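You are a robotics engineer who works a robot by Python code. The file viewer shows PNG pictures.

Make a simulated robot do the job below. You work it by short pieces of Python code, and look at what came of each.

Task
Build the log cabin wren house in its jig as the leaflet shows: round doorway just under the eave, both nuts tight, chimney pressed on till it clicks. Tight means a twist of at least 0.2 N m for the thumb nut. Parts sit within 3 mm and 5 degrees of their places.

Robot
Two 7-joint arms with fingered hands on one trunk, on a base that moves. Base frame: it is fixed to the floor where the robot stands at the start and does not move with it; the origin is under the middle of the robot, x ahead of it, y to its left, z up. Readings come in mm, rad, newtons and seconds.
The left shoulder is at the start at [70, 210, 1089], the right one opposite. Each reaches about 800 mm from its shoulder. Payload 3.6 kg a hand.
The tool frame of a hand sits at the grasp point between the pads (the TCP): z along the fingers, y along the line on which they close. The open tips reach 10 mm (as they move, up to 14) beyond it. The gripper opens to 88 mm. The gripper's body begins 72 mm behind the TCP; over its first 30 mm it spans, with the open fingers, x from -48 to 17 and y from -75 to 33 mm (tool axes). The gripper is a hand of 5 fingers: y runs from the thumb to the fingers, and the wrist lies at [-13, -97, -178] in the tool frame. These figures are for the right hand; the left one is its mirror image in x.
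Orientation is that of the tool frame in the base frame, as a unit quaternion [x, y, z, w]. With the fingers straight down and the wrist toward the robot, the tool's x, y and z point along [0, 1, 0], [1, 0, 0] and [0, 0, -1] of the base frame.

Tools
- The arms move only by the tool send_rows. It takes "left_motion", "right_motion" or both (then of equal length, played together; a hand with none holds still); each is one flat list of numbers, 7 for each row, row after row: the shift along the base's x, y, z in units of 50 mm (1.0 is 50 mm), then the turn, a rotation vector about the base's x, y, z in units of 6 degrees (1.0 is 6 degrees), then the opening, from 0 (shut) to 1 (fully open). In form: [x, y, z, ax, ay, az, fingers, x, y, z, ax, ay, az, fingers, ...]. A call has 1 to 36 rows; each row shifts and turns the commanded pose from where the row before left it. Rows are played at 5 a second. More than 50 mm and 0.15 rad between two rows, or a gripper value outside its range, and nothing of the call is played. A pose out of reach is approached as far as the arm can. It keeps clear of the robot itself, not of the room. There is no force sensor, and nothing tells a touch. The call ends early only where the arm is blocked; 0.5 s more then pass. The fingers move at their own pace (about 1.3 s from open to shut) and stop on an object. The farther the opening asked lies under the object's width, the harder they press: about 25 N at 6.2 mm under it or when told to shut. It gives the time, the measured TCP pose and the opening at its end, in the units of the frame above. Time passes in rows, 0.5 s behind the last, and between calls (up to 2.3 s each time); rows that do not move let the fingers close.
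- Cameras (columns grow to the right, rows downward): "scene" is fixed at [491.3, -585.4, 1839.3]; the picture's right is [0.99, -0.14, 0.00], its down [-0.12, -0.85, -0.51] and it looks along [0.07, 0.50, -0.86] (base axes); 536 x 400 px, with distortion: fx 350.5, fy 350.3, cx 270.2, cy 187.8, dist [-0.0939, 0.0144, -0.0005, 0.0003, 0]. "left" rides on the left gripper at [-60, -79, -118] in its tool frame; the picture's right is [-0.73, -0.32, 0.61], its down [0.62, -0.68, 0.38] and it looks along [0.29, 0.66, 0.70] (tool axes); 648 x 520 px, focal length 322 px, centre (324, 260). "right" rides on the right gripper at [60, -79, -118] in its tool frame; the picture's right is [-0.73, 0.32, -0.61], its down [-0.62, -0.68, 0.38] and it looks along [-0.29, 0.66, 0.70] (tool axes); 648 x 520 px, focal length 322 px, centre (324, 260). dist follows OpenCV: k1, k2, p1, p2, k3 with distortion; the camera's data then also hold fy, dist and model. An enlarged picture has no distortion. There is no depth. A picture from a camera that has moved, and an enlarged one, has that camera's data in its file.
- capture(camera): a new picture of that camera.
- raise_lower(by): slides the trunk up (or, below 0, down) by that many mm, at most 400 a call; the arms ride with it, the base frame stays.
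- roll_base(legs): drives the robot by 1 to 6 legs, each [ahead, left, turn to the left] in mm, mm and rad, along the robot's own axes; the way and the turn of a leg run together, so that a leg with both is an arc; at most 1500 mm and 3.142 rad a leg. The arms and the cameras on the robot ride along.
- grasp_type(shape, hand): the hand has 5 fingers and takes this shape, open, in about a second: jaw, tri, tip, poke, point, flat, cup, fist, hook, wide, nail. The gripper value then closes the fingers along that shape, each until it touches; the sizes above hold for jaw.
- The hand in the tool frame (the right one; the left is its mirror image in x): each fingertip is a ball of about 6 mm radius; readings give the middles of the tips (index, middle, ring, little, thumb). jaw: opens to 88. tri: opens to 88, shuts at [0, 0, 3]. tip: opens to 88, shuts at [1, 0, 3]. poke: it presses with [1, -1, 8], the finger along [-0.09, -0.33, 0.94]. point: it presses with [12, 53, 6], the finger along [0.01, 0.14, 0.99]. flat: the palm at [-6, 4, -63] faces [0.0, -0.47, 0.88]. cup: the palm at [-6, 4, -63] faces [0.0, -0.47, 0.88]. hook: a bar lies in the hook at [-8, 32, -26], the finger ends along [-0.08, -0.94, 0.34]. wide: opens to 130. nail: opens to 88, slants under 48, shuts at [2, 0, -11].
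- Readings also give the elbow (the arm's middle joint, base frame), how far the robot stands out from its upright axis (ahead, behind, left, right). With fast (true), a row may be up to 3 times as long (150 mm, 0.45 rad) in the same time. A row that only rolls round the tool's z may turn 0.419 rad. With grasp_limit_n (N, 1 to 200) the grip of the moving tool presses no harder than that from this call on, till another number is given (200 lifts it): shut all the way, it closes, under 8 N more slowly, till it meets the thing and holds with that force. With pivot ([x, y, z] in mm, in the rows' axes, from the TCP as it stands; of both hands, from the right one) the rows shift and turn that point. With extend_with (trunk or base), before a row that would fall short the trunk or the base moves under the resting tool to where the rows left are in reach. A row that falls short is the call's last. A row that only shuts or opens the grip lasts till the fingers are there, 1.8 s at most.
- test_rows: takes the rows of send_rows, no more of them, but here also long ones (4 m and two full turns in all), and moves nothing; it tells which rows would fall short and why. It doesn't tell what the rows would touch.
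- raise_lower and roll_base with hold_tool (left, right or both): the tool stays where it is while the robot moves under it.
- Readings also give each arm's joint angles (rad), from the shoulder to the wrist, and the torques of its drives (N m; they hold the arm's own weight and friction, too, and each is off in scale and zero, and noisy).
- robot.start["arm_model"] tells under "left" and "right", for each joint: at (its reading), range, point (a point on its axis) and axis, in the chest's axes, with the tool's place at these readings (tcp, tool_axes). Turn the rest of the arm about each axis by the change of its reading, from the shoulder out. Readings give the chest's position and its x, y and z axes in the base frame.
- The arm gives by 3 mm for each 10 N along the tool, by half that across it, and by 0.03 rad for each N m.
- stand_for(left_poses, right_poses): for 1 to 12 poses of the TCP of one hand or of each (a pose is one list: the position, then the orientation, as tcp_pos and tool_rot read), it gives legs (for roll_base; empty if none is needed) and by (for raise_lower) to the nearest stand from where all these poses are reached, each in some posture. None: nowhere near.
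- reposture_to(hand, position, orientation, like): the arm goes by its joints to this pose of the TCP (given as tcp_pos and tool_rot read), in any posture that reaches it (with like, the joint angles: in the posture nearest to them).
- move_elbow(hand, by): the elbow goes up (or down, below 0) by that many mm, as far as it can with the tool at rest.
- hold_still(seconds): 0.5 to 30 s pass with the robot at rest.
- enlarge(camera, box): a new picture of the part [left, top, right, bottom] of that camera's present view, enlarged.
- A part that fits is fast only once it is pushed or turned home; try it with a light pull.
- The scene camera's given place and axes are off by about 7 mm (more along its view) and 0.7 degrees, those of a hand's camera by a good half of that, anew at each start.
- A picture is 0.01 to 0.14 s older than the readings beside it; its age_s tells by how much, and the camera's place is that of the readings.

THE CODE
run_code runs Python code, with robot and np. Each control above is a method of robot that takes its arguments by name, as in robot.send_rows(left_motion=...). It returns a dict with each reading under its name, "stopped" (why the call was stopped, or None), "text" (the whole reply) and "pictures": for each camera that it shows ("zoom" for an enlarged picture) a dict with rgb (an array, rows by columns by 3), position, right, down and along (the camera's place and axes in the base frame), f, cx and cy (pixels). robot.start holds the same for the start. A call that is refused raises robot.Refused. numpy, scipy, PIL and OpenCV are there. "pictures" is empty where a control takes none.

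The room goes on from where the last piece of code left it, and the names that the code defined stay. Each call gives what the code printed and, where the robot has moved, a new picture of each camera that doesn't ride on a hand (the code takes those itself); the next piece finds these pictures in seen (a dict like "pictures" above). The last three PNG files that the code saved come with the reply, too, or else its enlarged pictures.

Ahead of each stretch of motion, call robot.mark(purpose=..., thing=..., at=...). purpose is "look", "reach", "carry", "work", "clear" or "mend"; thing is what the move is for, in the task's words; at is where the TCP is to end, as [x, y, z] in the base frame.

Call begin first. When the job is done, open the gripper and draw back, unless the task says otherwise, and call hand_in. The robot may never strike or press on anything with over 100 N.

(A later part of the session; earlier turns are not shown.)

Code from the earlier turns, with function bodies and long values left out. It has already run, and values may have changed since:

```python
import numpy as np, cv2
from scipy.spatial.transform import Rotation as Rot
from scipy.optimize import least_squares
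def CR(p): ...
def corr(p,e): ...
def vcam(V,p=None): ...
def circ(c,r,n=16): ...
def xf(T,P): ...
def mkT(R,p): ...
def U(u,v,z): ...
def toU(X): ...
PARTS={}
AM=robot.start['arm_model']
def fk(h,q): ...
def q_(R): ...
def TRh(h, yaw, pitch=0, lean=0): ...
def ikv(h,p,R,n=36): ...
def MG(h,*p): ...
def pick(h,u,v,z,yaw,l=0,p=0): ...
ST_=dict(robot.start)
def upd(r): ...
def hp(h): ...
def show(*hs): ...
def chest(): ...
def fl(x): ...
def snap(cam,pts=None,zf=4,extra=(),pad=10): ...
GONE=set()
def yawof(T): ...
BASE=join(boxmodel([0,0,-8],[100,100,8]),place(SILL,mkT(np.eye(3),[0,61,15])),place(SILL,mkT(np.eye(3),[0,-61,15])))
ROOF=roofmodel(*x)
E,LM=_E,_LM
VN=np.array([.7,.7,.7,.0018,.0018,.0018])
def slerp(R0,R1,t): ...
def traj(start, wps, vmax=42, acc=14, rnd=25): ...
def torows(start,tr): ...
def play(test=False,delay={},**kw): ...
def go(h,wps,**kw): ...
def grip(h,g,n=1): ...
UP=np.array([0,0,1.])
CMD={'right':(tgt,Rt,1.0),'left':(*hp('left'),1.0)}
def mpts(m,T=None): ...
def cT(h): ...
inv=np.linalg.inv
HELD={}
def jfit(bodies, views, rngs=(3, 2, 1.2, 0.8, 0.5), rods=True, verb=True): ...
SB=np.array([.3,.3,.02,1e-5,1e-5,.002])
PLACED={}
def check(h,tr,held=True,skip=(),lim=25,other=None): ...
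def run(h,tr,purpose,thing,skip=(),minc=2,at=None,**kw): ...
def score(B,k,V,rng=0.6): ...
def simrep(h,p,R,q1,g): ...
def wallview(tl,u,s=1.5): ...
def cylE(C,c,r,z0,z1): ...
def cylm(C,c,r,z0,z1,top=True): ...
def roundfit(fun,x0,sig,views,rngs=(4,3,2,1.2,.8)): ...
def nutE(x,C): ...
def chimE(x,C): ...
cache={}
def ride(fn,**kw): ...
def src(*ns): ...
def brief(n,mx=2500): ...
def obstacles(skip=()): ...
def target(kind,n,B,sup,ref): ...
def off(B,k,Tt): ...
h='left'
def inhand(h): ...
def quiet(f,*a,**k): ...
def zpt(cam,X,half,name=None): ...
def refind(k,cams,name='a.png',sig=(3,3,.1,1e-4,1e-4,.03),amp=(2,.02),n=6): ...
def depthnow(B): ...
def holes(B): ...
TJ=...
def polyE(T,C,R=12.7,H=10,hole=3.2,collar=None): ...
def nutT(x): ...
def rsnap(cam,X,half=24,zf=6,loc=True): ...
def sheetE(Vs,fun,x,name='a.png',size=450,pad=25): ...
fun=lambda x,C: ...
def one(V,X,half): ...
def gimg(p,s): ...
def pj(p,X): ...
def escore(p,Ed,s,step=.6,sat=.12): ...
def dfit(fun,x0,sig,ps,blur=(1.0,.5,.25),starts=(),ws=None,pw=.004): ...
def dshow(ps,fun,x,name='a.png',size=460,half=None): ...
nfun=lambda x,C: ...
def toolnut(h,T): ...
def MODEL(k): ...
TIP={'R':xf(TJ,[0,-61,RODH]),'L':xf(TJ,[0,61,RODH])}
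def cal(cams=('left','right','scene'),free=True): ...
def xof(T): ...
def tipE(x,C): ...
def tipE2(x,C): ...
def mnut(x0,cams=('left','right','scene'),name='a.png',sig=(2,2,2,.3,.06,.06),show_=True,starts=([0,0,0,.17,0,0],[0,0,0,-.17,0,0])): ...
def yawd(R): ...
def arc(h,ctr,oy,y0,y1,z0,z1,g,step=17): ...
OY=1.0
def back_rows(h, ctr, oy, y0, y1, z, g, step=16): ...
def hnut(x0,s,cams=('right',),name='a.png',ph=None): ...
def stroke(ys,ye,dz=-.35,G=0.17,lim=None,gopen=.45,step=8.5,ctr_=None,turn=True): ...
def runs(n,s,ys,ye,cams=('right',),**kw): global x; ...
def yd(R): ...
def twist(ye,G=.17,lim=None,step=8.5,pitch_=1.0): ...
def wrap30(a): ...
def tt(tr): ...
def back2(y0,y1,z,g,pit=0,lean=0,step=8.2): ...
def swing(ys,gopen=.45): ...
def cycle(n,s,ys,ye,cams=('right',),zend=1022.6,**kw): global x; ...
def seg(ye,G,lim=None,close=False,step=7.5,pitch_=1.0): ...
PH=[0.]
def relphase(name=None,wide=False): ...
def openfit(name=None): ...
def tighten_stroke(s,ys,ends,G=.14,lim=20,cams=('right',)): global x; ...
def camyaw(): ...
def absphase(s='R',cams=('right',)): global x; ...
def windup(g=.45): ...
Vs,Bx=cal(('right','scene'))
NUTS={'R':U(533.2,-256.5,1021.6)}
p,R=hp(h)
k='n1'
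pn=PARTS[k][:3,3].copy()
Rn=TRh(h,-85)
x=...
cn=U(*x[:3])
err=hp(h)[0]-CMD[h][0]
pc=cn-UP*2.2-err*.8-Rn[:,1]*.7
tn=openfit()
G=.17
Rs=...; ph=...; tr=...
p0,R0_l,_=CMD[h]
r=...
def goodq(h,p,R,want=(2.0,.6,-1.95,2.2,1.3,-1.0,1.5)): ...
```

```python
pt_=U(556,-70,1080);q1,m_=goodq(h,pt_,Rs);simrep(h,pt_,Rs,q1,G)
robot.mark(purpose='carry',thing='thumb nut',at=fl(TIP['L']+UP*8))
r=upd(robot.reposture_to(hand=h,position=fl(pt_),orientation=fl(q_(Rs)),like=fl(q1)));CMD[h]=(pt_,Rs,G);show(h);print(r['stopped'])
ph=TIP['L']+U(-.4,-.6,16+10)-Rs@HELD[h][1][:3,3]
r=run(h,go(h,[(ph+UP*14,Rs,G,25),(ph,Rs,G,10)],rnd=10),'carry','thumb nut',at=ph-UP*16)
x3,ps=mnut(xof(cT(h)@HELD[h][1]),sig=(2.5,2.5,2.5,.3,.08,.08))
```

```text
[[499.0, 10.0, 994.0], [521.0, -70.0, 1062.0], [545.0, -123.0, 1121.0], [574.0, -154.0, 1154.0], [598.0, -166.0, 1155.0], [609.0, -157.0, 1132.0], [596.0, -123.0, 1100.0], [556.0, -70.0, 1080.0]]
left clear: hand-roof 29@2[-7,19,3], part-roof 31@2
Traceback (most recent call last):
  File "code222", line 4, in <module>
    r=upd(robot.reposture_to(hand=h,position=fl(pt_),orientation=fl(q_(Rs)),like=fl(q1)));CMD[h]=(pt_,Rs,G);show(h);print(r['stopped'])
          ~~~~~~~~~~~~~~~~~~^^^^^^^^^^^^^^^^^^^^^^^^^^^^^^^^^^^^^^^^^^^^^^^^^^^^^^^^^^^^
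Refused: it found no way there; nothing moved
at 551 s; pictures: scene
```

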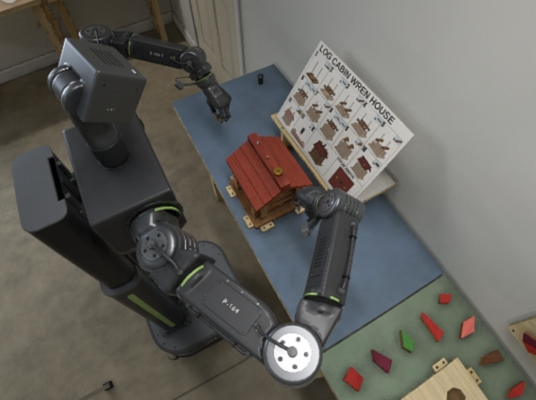

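```python
done=False
for pt_,yw in((U(570,-60,1065),-10),(U(580,-20,1060),-10),(U(580,20,1050),-30),(U(590,40,1040),-50),(U(600,80,1030),-60)):
    q1,m_=goodq(h,pt_,TRh(h,yw),want=(1.9,.6,-1.85,2.2,1.3,-1.1,1.5));print(q1.round(2),round(m_,2));c=simrep(h,pt_,TRh(h,yw),q1,G)
    if c<25 or m_<.1:continue
    try:
        r=upd(robot.reposture_to(hand=h,position=fl(pt_),orientation=fl(q_(TRh(h,yw))),like=fl(q1)));CMD[h]=(pt_,TRh(h,yw),G);show(h);print(r['stopped']);done=True;break
    except robot.Refused as ex:print(ex)
```

```text
[ 2.05  0.93 -1.9   2.31  1.19 -1.2   1.3 ] 0.2
[[501.0, 19.0, 991.0], [530.0, -46.0, 1055.0], [563.0, -83.0, 1114.0], [598.0, -98.0, 1150.0], [626.0, -99.0, 1156.0], [636.0, -93.0, 1135.0], [618.0, -80.0, 1098.0], [570.0, -60.0, 1065.0]]
left clear: hand-roof 36@2[7,19,3], part-roof 37@2
it found no way there; nothing moved
[ 1.9   1.08 -1.76  2.29  1.18 -1.23  1.12] 0.19
[[501.0, 22.0, 991.0], [535.0, -35.0, 1055.0], [573.0, -63.0, 1113.0], [612.0, -68.0, 1149.0], [642.0, -58.0, 1155.0], [651.0, -45.0, 1132.0], [631.0, -33.0, 1094.0], [580.0, -20.0, 1060.0]]
left clear: hand-roof 39@2[-7,19,3], part-roof 43@2
it found no way there; nothing moved
[ 1.83  1.26 -1.72  2.2   1.4  -1.01  0.49] 0.31
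[[500.0, 27.0, 989.0], [534.0, -20.0, 1050.0], [576.0, -36.0, 1106.0], [618.0, -28.0, 1139.0], [649.0, -7.0, 1141.0], [656.0, 12.0, 1116.0], [633.0, 21.0, 1080.0], [580.0, 20.0, 1050.0]]
left clear: hand-roof 46@2[-7,19,3], part-roof 51@3
it found no way there; nothing moved
[ 1.9   1.27 -1.86  2.02  1.77 -0.91 -0.17] 0.49
[[500.0, 29.0, 988.0], [540.0, -11.0, 1048.0], [591.0, -18.0, 1100.0], [640.0, 2.0, 1126.0], [672.0, 32.0, 1120.0], [674.0, 53.0, 1089.0], [645.0, 55.0, 1056.0], [590.0, 40.0, 1040.0]]
left clear: hand-roof 52@3[-7,19,3], part-roof 58@3
it found no way there; nothing moved
[ 1.95  1.27 -1.97  1.85  2.03 -0.96 -0.62] 0.46
[[503.0, 31.0, 988.0], [552.0, -2.0, 1047.0], [612.0, 5.0, 1095.0], [666.0, 42.0, 1113.0], [695.0, 84.0, 1097.0], [689.0, 109.0, 1061.0], [653.0, 107.0, 1032.0], [600.0, 80.0, 1030.0]]
left clear: 
it found no way there; nothing moved
at 551 s; pictures: scene
```

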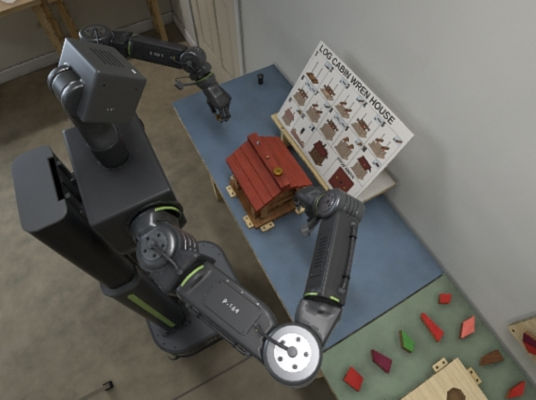

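```python
brief('q_');print(q_(CMD[h][1]),ST_['left_tool_rot'])
c_,Rc_=chest();q0=np.array(ST_['left_joint angles'])
a,b,P,Ax=fk(h,q0);print(toU(Rc_@a+c_),toU(Rc_@P[3]+c_),toU(Rc_@P[5]+c_))
p0,R0_l,_=CMD[h];ph=TIP['L']+U(-.4,-.6,16+10)-Rs@HELD[h][1][:3,3]
def tfull(tr):return robot.test_rows(left_motion=torows(CMD[h],tr))['text'].split('\n')[0]
print(tfull(go(h,[(U(545,-40,1060),TRh(h,-30),G,42),(ph+UP*14,Rs,G,30)],rnd=20)))
```

```text
q_ (R) : list + NULL Rot from_matrix + NULL|self R () as_quat + NULL|self () () RET; 

[np.float64(0.9366721892483963), np.float64(0.35020738125947065), np.float64(0.0), np.float64(0.0)] [0.937, 0.349, -0.001, -0.001]
[485.90299151  60.76308646 963.05324908] [ 225.59469835  317.55109353 1186.19805957] [ 465.38903785  155.94651135 1141.04822136]
left hand would fall short: row 4, 5, 6, 7, 8, 9, 10, 11, 12, 13, 14, 15, 16 (row 4: joint 7 at its end (1 is at the shoulder); short by 15.0 mm and 0.07 rad; another posture of the arm reaches the last pose; with extend_with the robot looks for a place from which the rows are in reach)
at 551 s; pictures: scene
```

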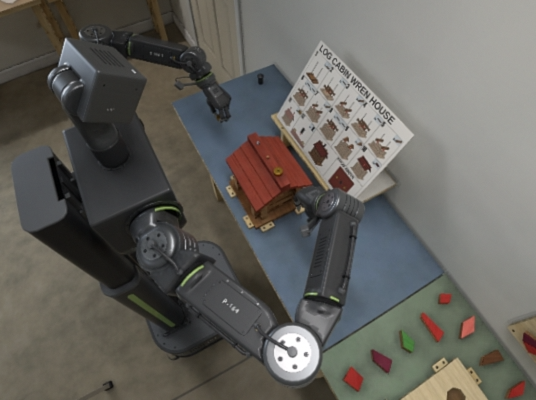

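```python
def FKw(q):a,b,P,_=fk(h,q);return Rc_@a+c_,Rc_@b,Rc_@P[3]+c_
def flip_path(pend,yend,wo=60,n=18,mid=None):
    q1,m_=goodq(h,pend,TRh(h,yend),want=(2.1,.6,-2.0,2.2,1.3,-1.1,1.5));q=q0.copy();out=[];lo,hi=AM[h]['Rg'].T;a0,R0_,_=FKw(q0);dp0=CMD[h][0]-a0;qs=[]
    for i in range(1,n+1):
        f=i/n;s=f*f*(3-2*f);q5=q0[4]+(q1[4]-q0[4])*s;q6=np.interp(f,[0,.25,.5,.75,1],[q0[5],q0[5]*.45,0,q1[5]*.45,q1[5]])
        pt=CMD[h][0]*(1-f)+pend*f+np.sin(np.pi*f)*U(35,0,45)-dp0*(1-f);Rn_=TRh(h,yd(CMD[h][1])*(1-f)+yend*f);qn=q0*(1-f)+q1*f
        def res(y):
            qq=np.r_[y[:4],q5,q6,y[4]];a,b,_=FKw(qq);return np.r_[a-pt,Rot.from_matrix(b@Rn_.T).as_rotvec()*wo,(y-qn[[0,1,2,3,6]])*[60,30,60,10,10]]
        y=least_squares(res,np.clip(q[[0,1,2,3,6]],lo[[0,1,2,3,6]]+.11,hi[[0,1,2,3,6]]-.11),bounds=(lo[[0,1,2,3,6]]+.1,hi[[0,1,2,3,6]]-.1)).x;q=np.r_[y[:4],q5,q6,y[4]];a,b,el=FKw(q);out.append((a+dp0*(1-f),b,G));qs.append(q)
    out[-1]=(pend,TRh(h,yend),G);tr=[];pr=CMD[h]
    for t in out:
        m=int(np.ceil(max(np.linalg.norm(t[0]-pr[0])/45,Rot.from_matrix(t[1]@pr[1].T).magnitude()/.145)))
        tr+=[(pr[0]+(t[0]-pr[0])*j/m,slerp(pr[1],t[1],j/m),G) for j in range(1,m+1)];pr=t
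    return tr,np.array(qs)
cands={}
for wo in(30,80,160):
    tr,qs=flip_path(U(560,-80,1070),-15,wo);tl=traj(tr[-1],[(ph+UP*14,Rs,G,25),(ph,Rs,G,10)],rnd=10);full=tr+tl
    print(wo,len(tr),len(full),'max tilt %.0f'%max(np.degrees(np.arccos(-t[1][2,2])) for t in tr),'max q1 %.2f'%qs[:,0].max(),tfull(tr+[tl[len(tl)//2],tl[-1]])[:130]);check(h,full,lim=50);cands[wo]=full
```

```text
30 18 28 max tilt 43 max q1 2.17 every row is in reach
left clear: part-rodL 9@27, hand-rodL 16@27[0,-19,3], part-roof 19@27, hand-roof 23@27[0,-19,3]
code225:19: RuntimeWarning: invalid value encountered in arccos
  print(wo,len(tr),len(full),'max tilt %.0f'%max(np.degrees(np.arccos(-t[1][2,2])) for t in tr),'max q1 %.2f'%qs[:,0].max(),tfull(tr+[tl[len(tl)//2],tl[-1]])[:130]);check(h,full,lim=50);cands[wo]=full
80 18 28 max tilt 42 max q1 2.19 every row is in reach
left clear: part-rodL 9@27, hand-rodL 16@27[0,-19,3], part-roof 19@27, hand-roof 23@27[0,-19,3]
160 18 28 max tilt 33 max q1 2.42 left hand would fall short: row 12, 13, 14, 15, 16, 17, 18, 19, 20 (row 12: joint 6, 7 at its end (1 is at the shoulder); short by
left clear: part-rodL 9@27, hand-rodL 16@27[0,-19,3], part-roof 19@27, hand-roof 23@27[0,-19,3]
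at 551 s; pictures: scene
```

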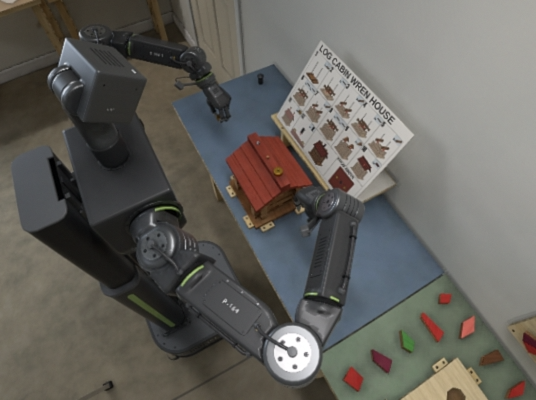

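```python
tr=cands[30];print(tfull(tr))
robot.mark(purpose='carry',thing='thumb nut',at=fl(TIP['L']+UP*8));r=play(left=tr);show(h)
if np.linalg.norm(hp(h)[0]-CMD[h][0])<6:
    x3,ps=mnut(xof(cT(h)@HELD[h][1]),sig=(2.5,2.5,2.5,.3,.08,.08))
    Cr=ps[1]['position']
    def tipE3(x,C):
        c=U(*x[:3])
        return np.array(cylE(C,c,3.05,-7.5,-1.5)+circ(c,2.0)) if np.linalg.norm(C-Cr)<1 else np.array(cylE(C,c,3.05,-9,-4.5))
    xt,sc=dfit(tipE3,toU(TIP['L'])+[-.4,-.6,.8],[1,1,.7],ps,blur=(.5,.25,.15),starts=[[.5,.5,0],[-.5,-.5,0]]);print(xt.round(2),toU(TIP['L']).round(2),sc);dshow(ps,tipE3,xt,'b.png',half=1.6)
```

```text
every row is in reach
left 28 rows; err [-1.5  1.3  1.3] [ 0.    0.16 -0.54] gap 20.0
{"left joints allow a turn about the tool's z of": [1.222, -1.571]}
left [ 531.6 -133.4 1040.7] [19.46  0.15  0.06] gap 20.0 q [ 2.37  0.3  -2.19  2.31  1.39 -1.22  2.26]
t 557.5 base [ 119.2 -198.9] 0.37 chest z 1190.1
  roof [-1.4000e-01 -1.2000e-01  1.8931e+02] yaw 89.56 tilt -0.10 roll -0.12 [94, 207, 227] [[-0.2, -0.3, -0.6], [-0.7, -1.1, 0.9]]
  nut top [ 530.61 -130.66 1041.14] phase 107.7 tilt [-1.2  0.7] bottom-tip [-2.84  2.77  9.19] gap to roof 18.88 sc [1.01, 1.004, 0.483] in tool [ 2.9  -0.05 -0.44]
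[ 532.92 -133.43 1016.47] [ 533.25 -133.78 1015.96] [np.float64(2.229), np.float64(2.229), np.float64(2.229)]
at 558 s; pictures: scene, a.png, b.png
```

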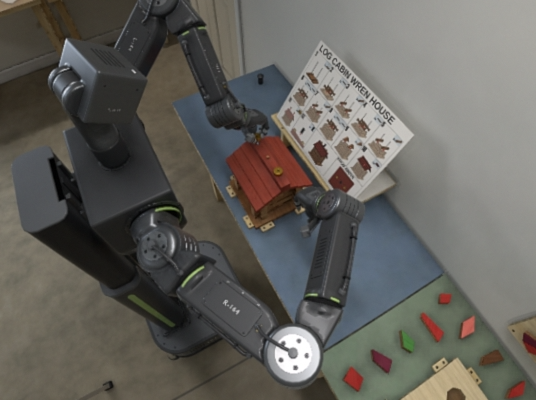

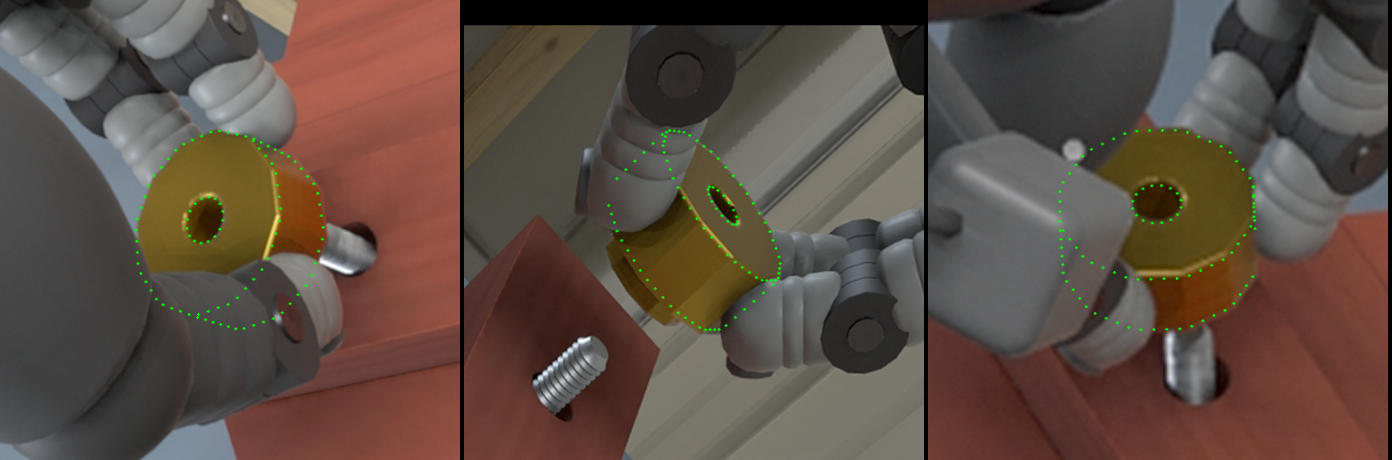

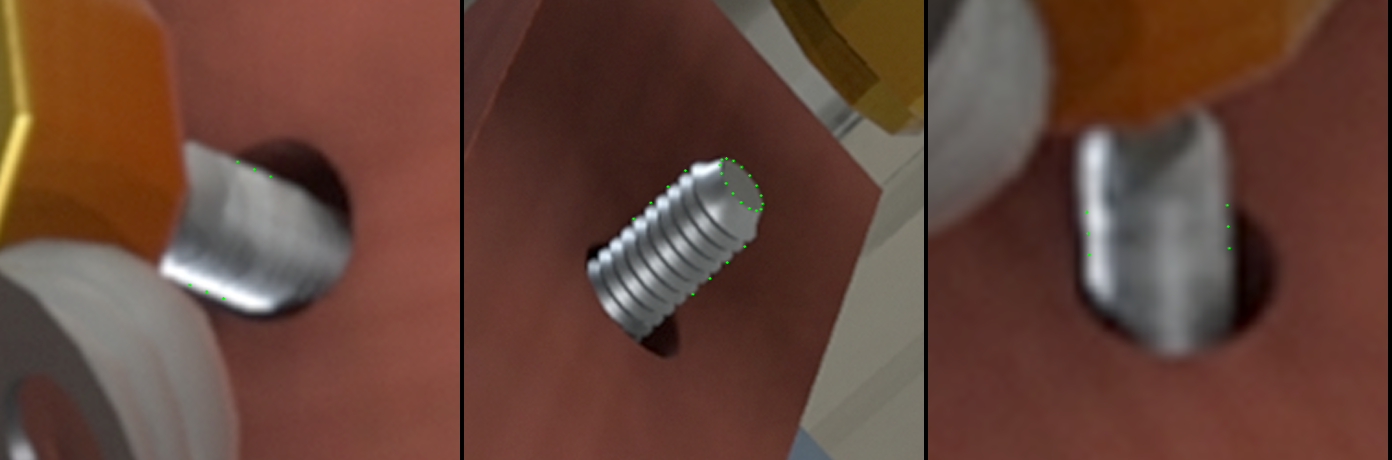

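```python
TIP['L']=U(*xt);x3[3]=wrap30(x3[3]);HELD[h]=(k,inv(cT(h))@nutT(x3))
p0,R0_l,_=CMD[h];d=TIP['L']-xf(nutT(x3),[0,0,-16]);print(toU(d));p1=p0+d*[1,1,0]
r=run(h,go(h,[(p1-UP*4,R0_l,G,5),(p1+UP*(d[2]-.5),R0_l,G,2.5)],rnd=.5),'carry','thumb nut',minc=-5)
x4,ps=mnut(xof(cT(h)@HELD[h][1]))
```

```text
[ 2.51221942 -2.42403182 -8.68046297]
left clear: part-rodL 3@3, part-roof 9@3, hand-rodL 9@3[0,-19,3], hand-roof 13@3[0,-19,3]
4 rows: ['every row is in reach']
left 4 rows; err [-1.6 -0.4  0.7] [-0.16  0.   -0.18] gap 20.0
{"left joints allow a turn about the tool's z of": [1.222, -1.571]}
left [ 534.1 -137.5 1030.9] [19.82  0.06 -0.15] gap 20.0 q [ 2.34  0.28 -2.2   2.3   1.37 -1.22  2.29]
t 558.7 base [ 119.2 -198.9] 0.37 chest z 1190.1
  roof [-1.4000e-01 -2.0000e-01  1.8942e+02] yaw 89.53 tilt -0.11 roll -0.13 [91, 196, 226] [[0.2, 0.5, -0.1], [-0.7, -1.3, 0.9]]
  nut top [ 533.07 -133.04 1032.96] phase -11.4 tilt [-1.4  0.3] bottom-tip [ 0.06 -0.01  0.5 ] gap to roof 10.59 sc [0.986, 0.985, 0.974] in tool [ 4.57  0.56 -2.07]
at 559 s; pictures: scene, a.png
```

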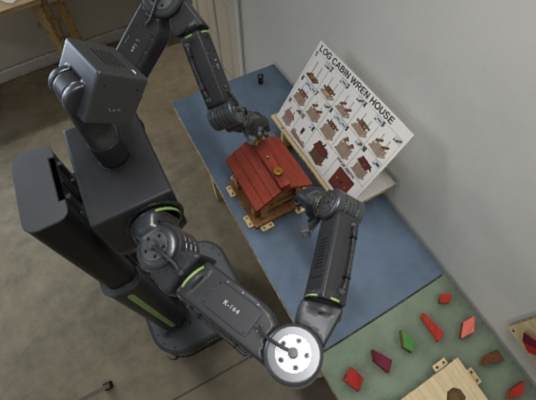

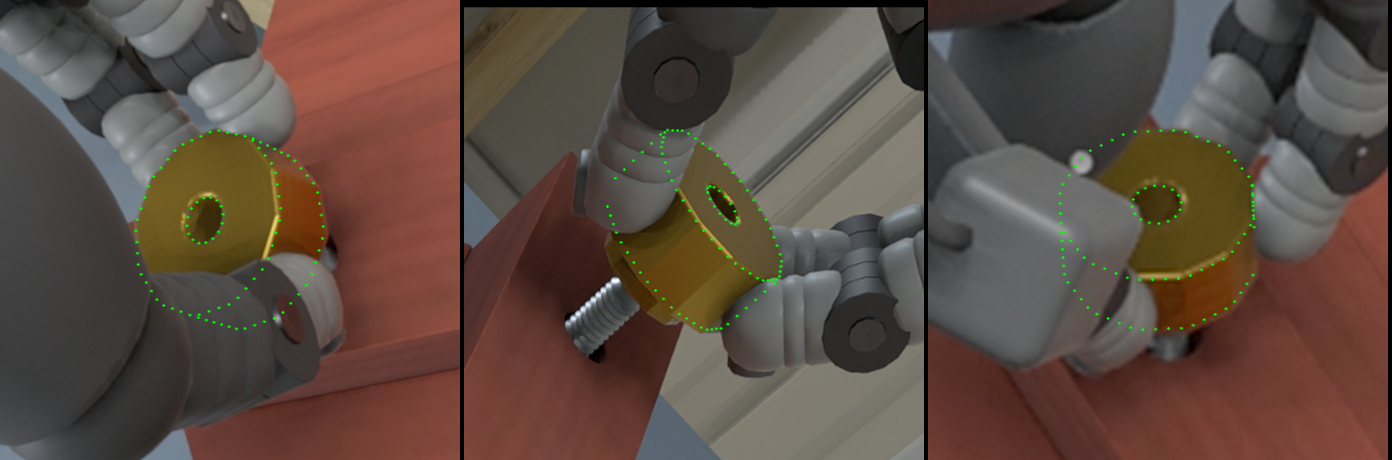

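```python
p0,R0_l,_=CMD[h];p1=p0+U(0,-.1,1024.6-x4[2])
r=run(h,go(h,[(p1,R0_l,G,2.5)],rnd=0),'carry','thumb nut',minc=-5)
x0=x4.copy();x0[2]=1025.7
x5,ps=mnut(x0);print(ST_['left_joint torques'])
```

```text
left clear: part-roof 1@3, part-rodL 3@0, hand-roof 5@3[0,-19,3], hand-rodL 6@3[0,-19,3]
4 rows: ['every row is in reach']
left 4 rows; err [-2.8 -0.2  2. ] [-0.16  0.   -0.18] gap 19.9
{"left joints allow a turn about the tool's z of": [1.222, -1.745]}
left [ 532.9 -137.4 1023.9] [19.82  0.06 -0.15] gap 19.9 q [ 2.33  0.27 -2.22  2.3   1.34 -1.22  2.31]
t 559.9 base [ 119.2 -198.9] 0.37 chest z 1190.6
  roof [-1.4000e-01 -1.1000e-01  1.8937e+02] yaw 89.54 tilt -0.05 roll -0.14 [85, 179, 219] [[-0.9, -0.2, -0.8], [-0.7, -0.6, 1.1]]
  nut top [ 532.37 -133.75 1026.5 ] phase -15.0 tilt [0.2 0.2] bottom-tip [-0.61 -0.25 -5.97] gap to roof 4.18 sc [0.903, 0.903, 0.902] in tool [ 3.58  0.77 -2.61]
[7.78, 1.31, 2.57, -3.16, -0.16, -0.45, 0.19]
at 560 s; pictures: scene, a.png
```

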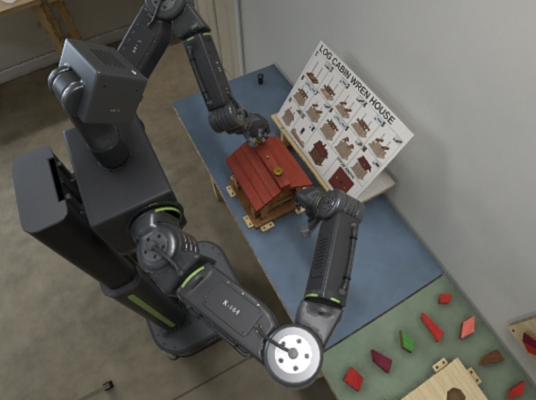

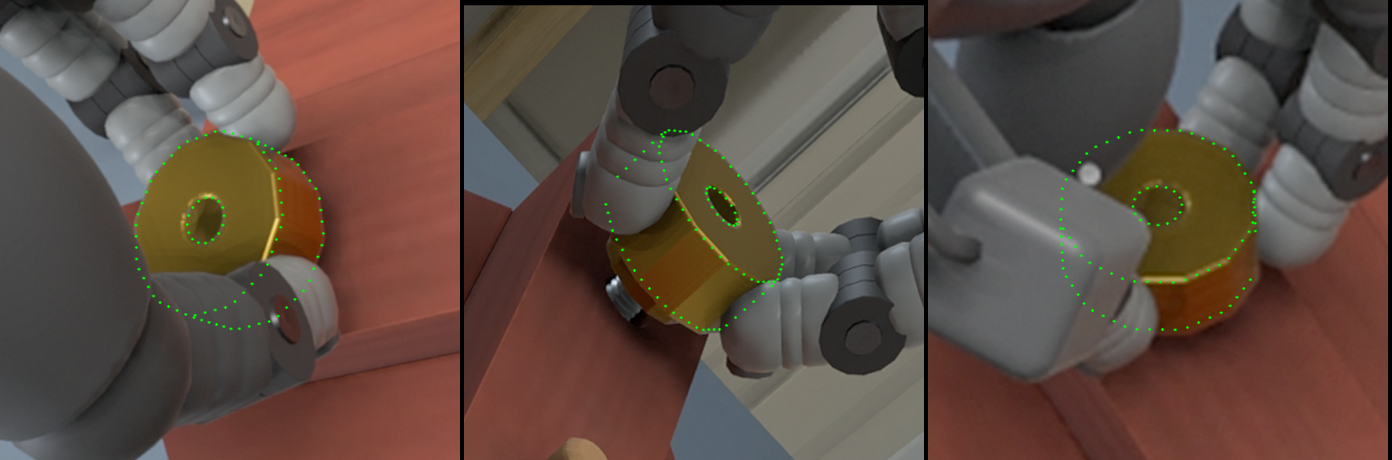

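```python
p0,R0_l,_=CMD[h];ctr=TIP['L']+U(1.3,-.3,0);ctr[2]=p0[2];o_=R0_l.T@(ctr-p0);o_[2]=0;print(o_)
tr=[]
for t in arc(h,ctr,0,20,-150,p0[2],p0[2]-.5,G,8.5):tr.append((t[0]-t[1]@o_,t[1],G))
print(tt(tr))
r=run(h,tr,'work','thumb nut',skip=['roof','rodL'],minc=-5)
if r:
    print(ST_['left_fingertips']);PH[0]=wrap30(x5[3]-np.radians(20));NT=np.array([2.5,.5,-2.]);print(relphase('b.png'));NT=np.array([.4,.9,-2.3])
    r=swing(20);show(h)
    x=np.r_[toU(TIP['L'])[:2],1025.5,wrap30(x5[3]-np.radians(170)),0,0];x,ps=hnut(x,'L',('right','scene'));tn=openfit()
```

```text
[ 3.78751455 -0.15988355  0.        ]
ok
left clear: part-rodL 2@20, hand-rodL 6@4[0,-19,3]
21 rows: ['every row is in reach']
left 21 rows; err [-0.6  2.   1. ] [-0.26  0.22  0.1 ] gap 19.5
{"left joints allow a turn about the tool's z of": [0.349, -1.396]}
left [ 531.5 -128.5 1022.4] [-1.499e+02 -3.200e-01  1.100e-01] gap 19.5 q [ 1.84  0.55 -1.9   1.69  2.44 -1.38 -1.68]
t 564.5 base [ 119.3 -198.8] 0.37 chest z 1191.7
[[-7.3, 12.0, 1.9], [6.1, 15.7, 2.6], [22.3, -3.7, -54.5], [30.8, -4.6, -59.3], [0.7, -16.4, 1.7]]
(np.float64(-0.10490609775186605), array([ 3.69,  0.69, -4.2 ]), 0.312)
left [ 532.3 -131.5 1023. ] [19.82 -0.2  -0.16] gap 40.0 q [ 2.3   0.3  -2.2   2.31  1.32 -1.25  2.31]
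t 570.6 base [ 119.2 -198.9] 0.37 chest z 1190.3
  nut top z 1024.96 phase -5.9 [0.718, 0.717, 0.714]
  open: in tool [-0.35 -0.89 -2.46] rel phase 4.6 0.531
at 571 s; pictures: scene, b.png, a.png
```

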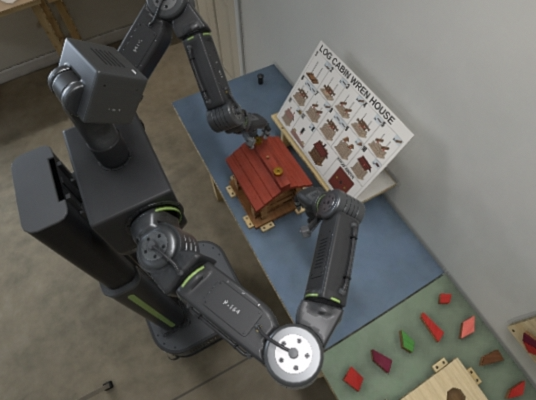

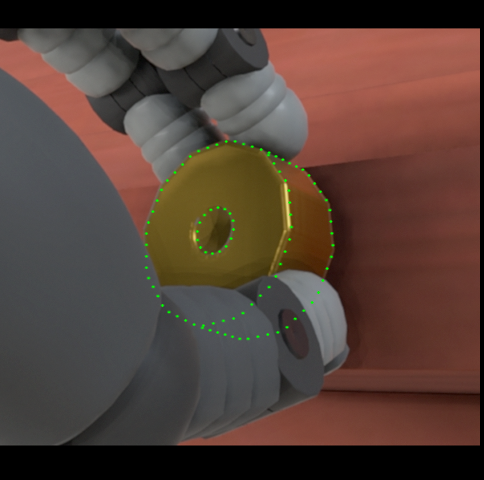

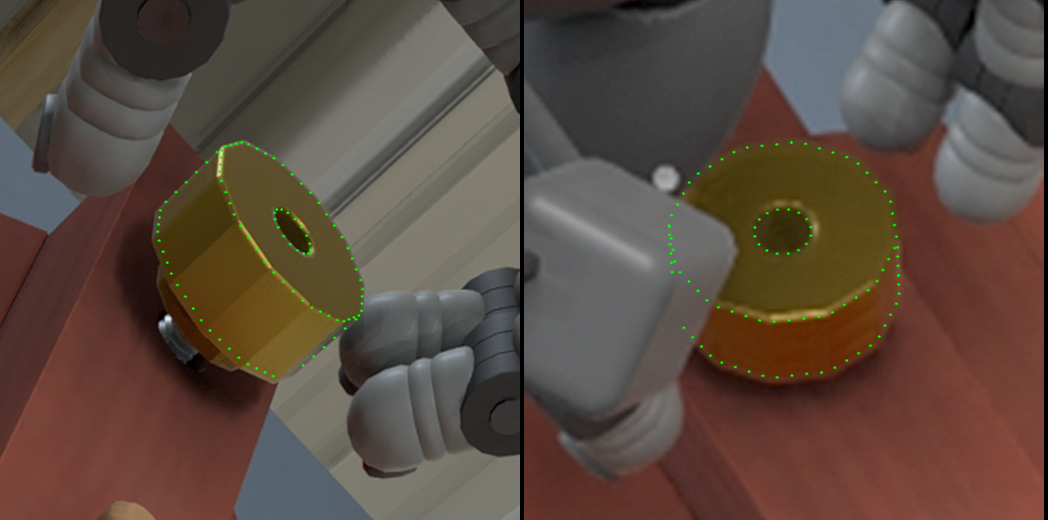

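```python
def swing(ys,gopen=.45,dz=0):
    z=CMD[h][0][2]
    for pit in(-7,-9,-5,0):
        tb=back2(yd(CMD[h][1]),ys,z,gopen,pit);tb=tb[:-1]+[(tb[-1][0]+UP*dz,tb[-1][1],gopen)]
        if tt(tb)=='ok':break
    else:print('no swing');return None
    robot.mark(purpose='work',thing='thumb nut',at=fl(tb[-1][0]));r=quiet(play,left=tb);p,R=hp(h)
    if abs(yd(R)-ys)>2:
        print('  SHORT',yd(R),[l for l in r['text'].split('\n') if not l.startswith(('left_','right_'))][7:]);CMD[h]=(p+U(1.2,0,-1),R,gopen);r['short']=True
    return r
def cycle(n,s,ys,ye,cams=('right',),zend=1022.2,**kw):
    global x
    for i in range(n):
        r=twist(ye,pitch_=0,**kw)
        if not r or r['stopped'] or abs(yd(hp(h)[1])-ye)>3:return False
        t=r['turn'];r=swing(ys,dz=t/360)
        if not r:return False
        x0=x.copy();x0[3]=wrap30(x0[3]+np.radians(t));x0[2]+=t/360;zp=x[2]
        x,ps=hnut(x0,s,cams);dp_=np.degrees(wrap30(x[3]-x0[3]));print('   phase off %.1f; dz %.2f'%(dp_,x[2]-zp));tn=openfit()
        if r.get('short') or x[2]<zend or x[2]-zp>-.1 or abs(tn[2]+2.3)>2.2:return False
    return True
print(cycle(3,'L',32,-150,('right','scene')));show(h)
```

```text
twist -170 err [-2.3  0.2  0.8] yaw -150.0 gap 19.7 None [[-7.6, 14.8, 3.3], [6.9, 15.8, 3.0]] [-2.0, -15.5, 1.4] q [ 2.44 -1.4  -1.68] tq [0.57, -0.09, 0.15]
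  nut top z 1024.31 phase 7.4 [0.487, 0.487, 0.487]
   phase off 3.3; dz -0.65
  open: in tool [ 0.75  0.63 -4.4 ] rel phase 4.7 0.516
  twist -182 err [-1.   1.7  0.7] yaw -150.2 gap 18.0 None [[-8.0, 14.6, 1.7], [7.1, 15.4, 3.8]] [-1.0, -16.6, 1.4] q [ 2.45 -1.39 -1.68] tq [0.49, 0.05, 0.15]
  nut top z 1023.86 phase 9.4 [0.508, 0.508, 0.508]
   phase off 3.9; dz -0.45
  open: in tool [-0.57 -0.9  -3.58] rel phase 7.1 0.535
  twist -182 err [-1.7  2.4  1. ] yaw -150.0 gap 19.2 None [[-6.8, 15.1, 3.2], [6.6, 16.2, 3.0]] [-0.6, -16.1, 2.4] q [ 2.46 -1.37 -1.69] tq [0.98, 0.37, 0.11]
  nut top z 1023.33 phase 9.1 [0.499, 0.499, 0.499]
   phase off 1.7; dz -0.53
  open: in tool [-0.11 -0.66 -3.44] rel phase 7.1 0.535
True
left [ 532.6 -133.2 1020.3] [31.8   0.15  0.07] gap 38.7 q [ 2.35  0.19 -2.24  2.25  1.48 -1.24  2.45]
t 607.7 base [ 119.2 -198.9] 0.37 chest z 1190.4
at 608 s; pictures: scene, a.png
```

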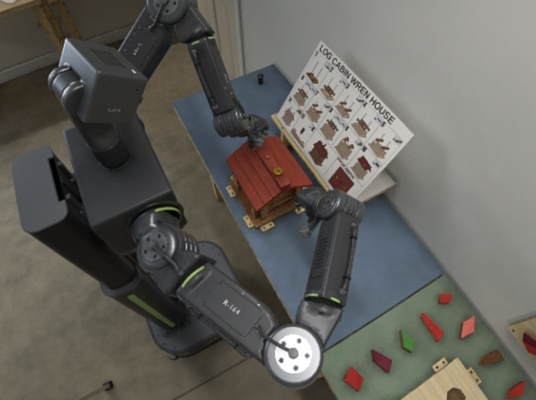

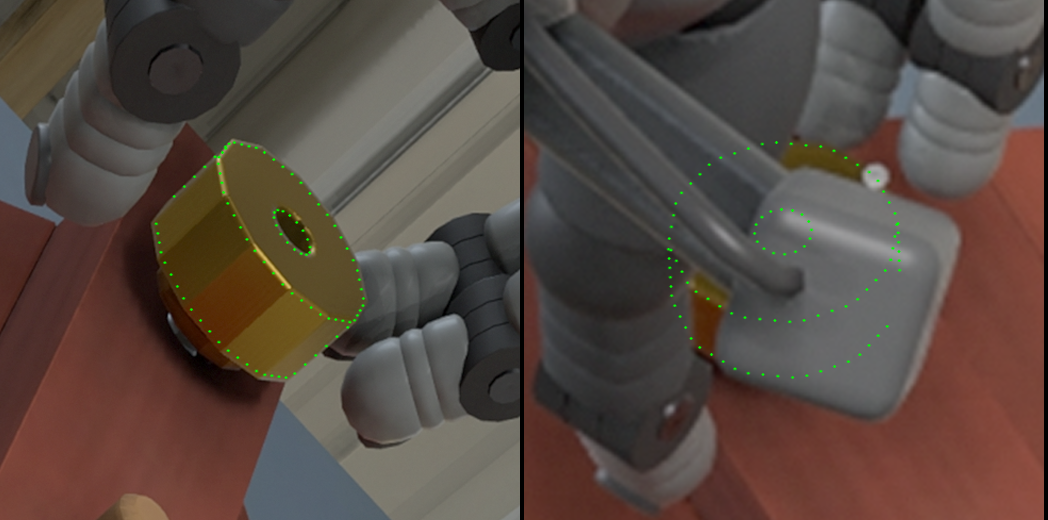

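```python
for i in range(2):
    r=twist(-150,pitch_=0);r=swing(32,dz=-.1)
    x0=x.copy();x0[2]-=.5;zp=x[2];x,ps=hnut(x0,'L',('right',));print('   dz %.2f'%(x[2]-zp));tn=openfit()
    if r.get('short') or x[2]-zp>-.15:break
show(h)
```

```text
twist -182 err [-1.   0.9  0.1] yaw -150.0 gap 19.5 None [[-7.0, 15.0, 2.8], [8.2, 15.7, 2.7]] [-0.3, -16.0, 2.6] q [ 2.45 -1.39 -1.68] tq [1.01, 0.23, 0.2]
  nut top z 1022.83 phase 9.2 [0.402, 0.402, 0.392]
   dz -0.50
  open: in tool [ 0.85  0.97 -2.45] rel phase 7.6 0.536
  twist -182 err [-1.1  1.5  0.9] yaw -150.3 gap 19.8 None [[-8.3, 15.8, 3.1], [7.5, 16.1, 3.1]] [-1.2, -15.9, 1.6] q [ 2.45 -1.39 -1.68] tq [0.95, 0.21, 0.13]
  nut top z 1022.55 phase 13.8 [0.395, 0.391, 0.39]
   dz -0.28
  open: in tool [ 1.03 -1.   -3.48] rel phase 8.2 0.534
left [ 533.3 -133.6 1020.5] [31.66  0.22 -0.07] gap 39.5 q [ 2.32  0.21 -2.21  2.25  1.47 -1.28  2.44]
t 633.0 base [ 119.2 -198.9] 0.37 chest z 1188.7
at 633 s; pictures: scene, a.png
```

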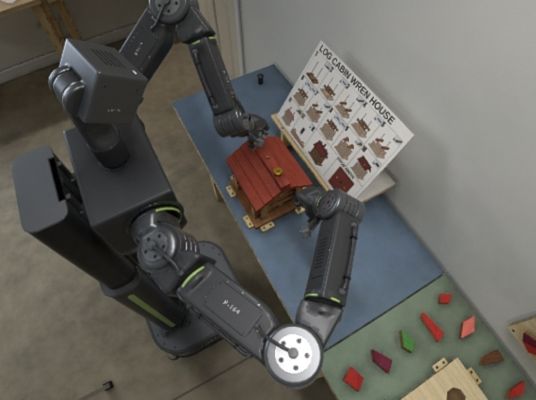

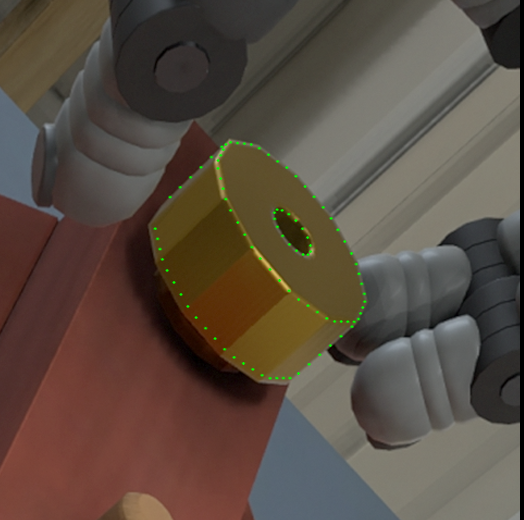

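```python
NT=np.array([.4,.3,-3.])
ph_=np.degrees(PH[0]);o=seg(-150,.14,20,True,step=8.4,pitch_=0);lag=np.degrees(wrap30(np.radians(o[0]-ph_)));print('lag',lag)
windup()
if abs(lag)<5 and abs(o[1][4,0])<2.2:
    r=swing(32,dz=-.3);x0=x.copy();x0[2]-=.5;zp=x[2];x,ps=hnut(x0,'L',('right',));print('   dz %.2f'%(x[2]-zp));tn=openfit()
```

```text
seg to -150 err [-1.   2.2  1.1] yaw lag -0.05 gap 19.2 None [[-6.9, 15.1, 2.5], [7.9, 15.4, 3.1], [-0.4, -14.6, 2.1]] tq [1.13, 0.38, 0.1] | rel phase 13.9 [-0.39  0.89 -2.16] 0.332
lag 5.6237572437974475
  wind-up deg [-0.242  0.179  0.482] -> 0.28 N m shift [-0.37  2.37 -1.63] 96 99 dtq [ 1.06 -1.27  1.04 -0.19  0.54  0.44 -0.14] reading 0.11
at 640 s; pictures: scene, b.png
```

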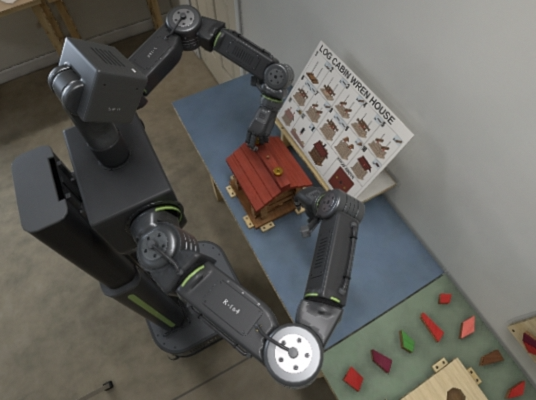

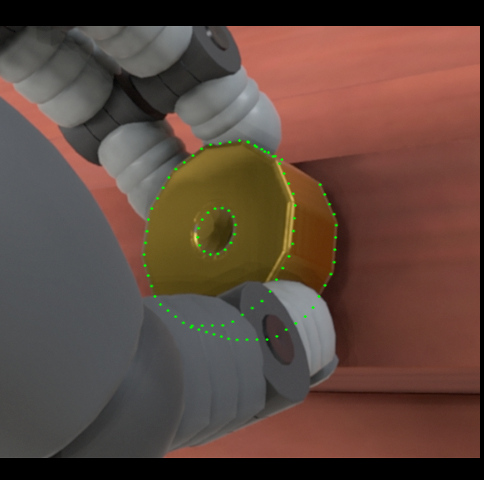

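```python
DATA=[]
def probe(tag=''):
    Vs,Bx=quiet(cal,('right','scene'));T=Bx['roof'][1];V=snap('left',mpts(ROOF,T),1.8);V['n']=np.zeros(6);vn=VN.copy();VN[:]=[3,3,3,.02,.02,.02]
    By={'base':[BASE,TJ.copy(),SB*.01],'roof':[ROOF,T.copy(),np.array([.005,.005,.003,3e-5,3e-5,4e-5])]}
    quiet(jfit,By,[V],rngs=(3,2.5,2,1.2,.8,.5),rods=False,verb=False);VN[:]=vn
    q=vcam(V);q0_=corr(V['p'],E[h]);Dc=mkT(CR(q),q['position'])@inv(mkT(CR(q0_),q0_['position']));Tt_=Dc@mkT(V['tool'][1],V['tool'][0])
    e=toU(Tt_[:3,3]-CMD[h][0]);w=np.degrees(toU(Rot.from_matrix(Tt_[:3,:3]@CMD[h][1].T).as_rotvec()));ph,tn,sc=relphase('b.png');F=np.array(ST_['left_fingertips']);yc=yd(CMD[h][1])
    ry=np.degrees(yawof(inv(TJ)@T))
    d=dict(y=yc,w=w,e=e,ph=np.degrees(ph),F=F,tq=np.array(ST_['left_joint torques']),q=np.array(ST_['left_joint angles']),rd=yd(hp(h)[1])-yc);DATA.append(d)
    print('%s y %4.0f wind %5.2f (rd %5.2f) tilt %s e %s roofyaw %.2f | rel %5.1f (%.2f) | x %s gap %.1f tq %s sc %d'%(tag,yc,w[2],d['rd'],w[:2].round(2),e.round(1),ry,d['ph'],sc,F[[0,1,4],0],ST_['left_finger_gap'],d['tq'][4:],score(By,'roof',V)));return d
def turn(ye,G,lim=None,close=False,step=7.5):
    p0,R0_,_=CMD[h];ys=yd(R0_);ta=([(p0,R0_,G)] if close else [])+arc(h,ctr,OY,ys,ye,p0[2],p0[2],G,step)
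    if tt(ta)!='ok':print('reach');return None
    robot.mark(purpose='work',thing='thumb nut',at=fl(ta[-1][0]));return quiet(play,left=ta,**({'grasp_limit_n':lim} if lim else {}))
probe('open')
r=swing(32,dz=-.3);x0=x.copy();x0[2]-=.5;zp=x[2];x,ps=hnut(x0,'L',('right',));print('   dz %.2f'%(x[2]-zp));tn=openfit();probe('open')
turn(0,.14,22,True);d0=probe()
for ye in(-35,-70,-105):
    turn(ye,.14);d=probe()
    if abs(np.degrees(wrap30(np.radians(d['ph']-d0['ph']))))>4:break
```

```text
open y -150 wind -0.25 (rd -0.15) tilt [-0.86 -0.24] e [0.1 0.9 1.3] roofyaw 89.47 | rel  12.5 (0.50) | x [-7.1  7.7  0.2] gap 39.4 tq [ 0.59 -0.06  0.24] sc 79
  nut top z 1021.78 phase 12.0 [0.393, 0.393, 0.387]
   dz -0.76
  open: in tool [ 0.83  1.77 -3.97] rel phase 9.9 0.543
open y   32 wind -0.19 (rd -0.20) tilt [-0.16  0.12] e [-2.1  2.9  0.3] roofyaw 89.47 | rel  10.1 (0.54) | x [-7.1  7.7  0.2] gap 39.6 tq [-0.12 -0.37  0.23] sc 91
 y    0 wind -0.52 (rd -0.32) tilt [-0.82 -0.11] e [-1.4  0.3  0.5] roofyaw 89.49 | rel  11.8 (0.41) | x [-7.9  6.6 -0.9] gap 20.2 tq [-0.33  0.23  0.19] sc 151
 y  -35 wind -0.35 (rd -0.22) tilt [-0.26 -0.05] e [-0.7 -0.3  0.5] roofyaw 89.49 | rel  12.7 (0.41) | x [-7.8  8.3  0.1] gap 19.4 tq [-0.37  0.17  0.18] sc 230
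 y  -70 wind  0.30 (rd  0.11) tilt [ 0.03 -0.43] e [-0.5 -0.1  0. ] roofyaw 89.48 | rel  11.9 (0.39) | x [-7.8  8.3  0.1] gap 20.2 tq [0.1  0.45 0.16] sc 219
 y -105 wind -0.27 (rd -0.50) tilt [-0.14  0.12] e [ 0.7  1.  -1.1] roofyaw 89.45 | rel  13.4 (0.37) | x [-6.4  7.3  0.1] gap 20.7 tq [0.48 0.34 0.15] sc 112
at 654 s; pictures: scene, a.png, b.png
```

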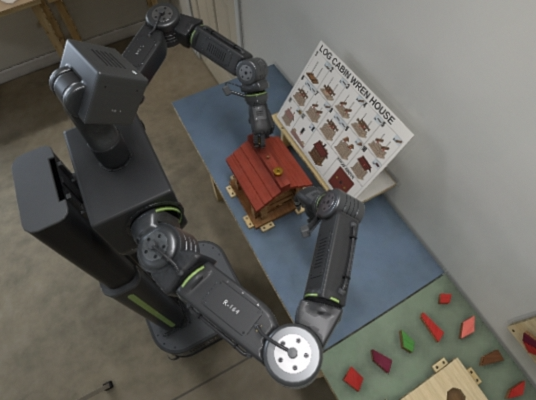

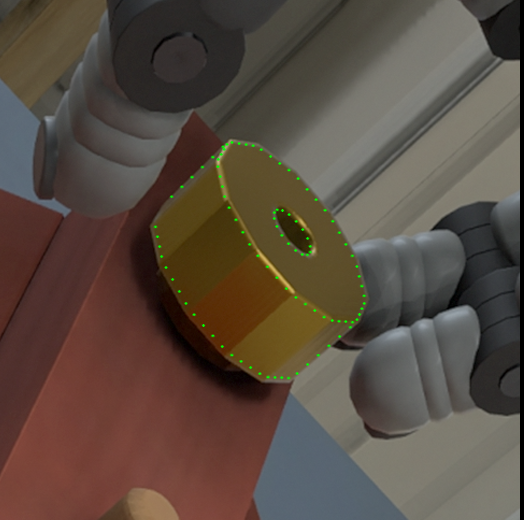

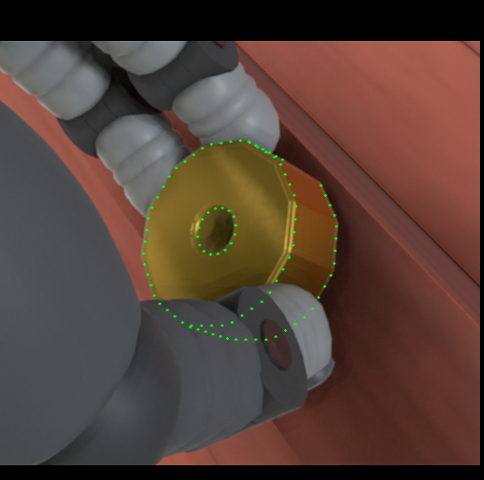

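```python
turn(-150,.14);d=probe()
lag=np.degrees(wrap30(np.radians(d['ph']-d0['ph'])));print('lag',lag)
if abs(lag)<5:
    r=swing(32,dz=-.1);x0=x.copy();x0[2]-=.4;zp=x[2];x,ps=hnut(x0,'L',('right',));print('   dz %.2f'%(x[2]-zp));tn=openfit()
    turn(5,.14,22,True);d0=probe()
    for ye in(-25,-55,-85,-115):
        if abs(d0['F'][4,0])>2.2:break
        turn(ye,.14);d=probe()
        if abs(np.degrees(wrap30(np.radians(d['ph']-d0['ph']))))>4 or abs(d['F'][4,0])>2.2:break
```

```text
y -150 wind -0.06 (rd -0.41) tilt [-0.19  0.26] e [-1.2 -0.2  0.5] roofyaw 89.44 | rel  12.3 (0.33) | x [-7.8  7.3  0.1] gap 19.1 tq [1.06 0.16 0.16] sc 59
lag 0.5159121578868332
  nut top z 1021.33 phase 10.3 [0.395, 0.395, 0.388]
   dz -0.45
  open: in tool [-0.14  0.52 -2.06] rel phase 8.1 0.541
 y    5 wind -0.12 (rd -0.42) tilt [0.51 0.16] e [-2.6  0.4  1.6] roofyaw 89.44 | rel  12.4 (0.38) | x [-8.4  7.9 -1. ] gap 18.8 tq [-0.16 -0.23  0.12] sc 136
 y  -25 wind -0.30 (rd -0.21) tilt [-0.46 -0.32] e [-1.4  0.2  0.4] roofyaw 89.44 | rel   7.8 (0.40) | x [-6.5  7.1  0.4] gap 18.6 tq [-0.53 -0.47  0.07] sc 226
at 666 s; pictures: scene, a.png, b.png
```

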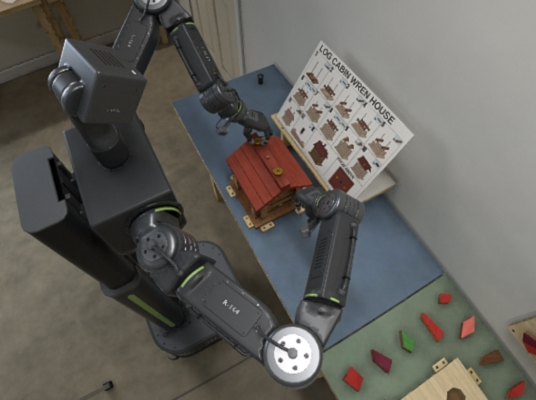

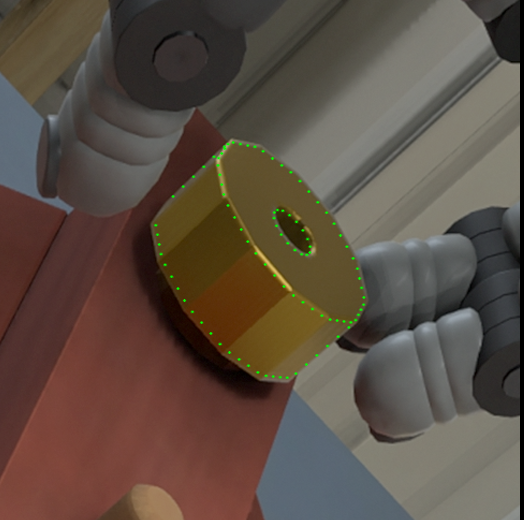

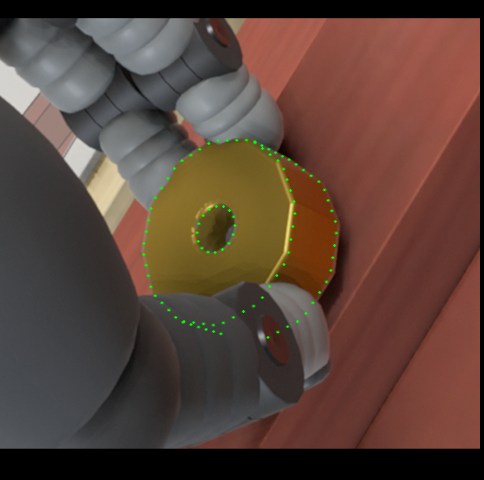

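```python
def Jt(q):
    c_,Rc_=chest();a,b,P,Ax=fk(h,q);Rw=b;out=[]
    for F,M in((Rw[:,0],0),(Rw[:,1],0),(Rw[:,2],0),(np.zeros(3),1)):out.append(np.cross(Ax,a-P)@F/1000+Ax@Rw[:,2]*M)
    return np.array(out).T
print(Jt(d['q']).round(3))
for ye in(-35,-45,-55):
    turn(ye,.14,step=5);d=probe()
```

```text
[[ 0.074  0.155 -0.339 -0.001]
 [ 0.199  0.033 -0.088 -0.795]
 [-0.235  0.146 -0.294  0.488]
 [-0.216 -0.359  0.119  0.85 ]
 [-0.024 -0.131  0.07  -0.492]
 [-0.2   -0.001 -0.013  0.601]
 [-0.03   0.01  -0.008 -0.799]]
 y  -35 wind -0.35 (rd -0.29) tilt [-0.22 -0.09] e [-1.1 -0.4 -1.7] roofyaw 89.44 | rel   7.6 (0.40) | x [-6.5  7.1  0.4] gap 18.6 tq [-0.49 -0.17  0.07] sc 225
 y  -45 wind  0.14 (rd -0.08) tilt [ 0.28 -0.53] e [-1.4 -1.3  0.5] roofyaw 89.41 | rel  11.7 (0.40) | x [-6.5  7.1  0.4] gap 18.6 tq [-0.33  0.07  0.07] sc 230
 y  -55 wind -0.42 (rd -0.46) tilt [-0.18 -0.3 ] e [-1.4 -0.5  0.2] roofyaw 89.40 | rel  13.6 (0.39) | x [-6.5  7.9  0.4] gap 18.3 tq [-0.44  0.16  0.02] sc 250
at 670 s; pictures: scene, b.png
```

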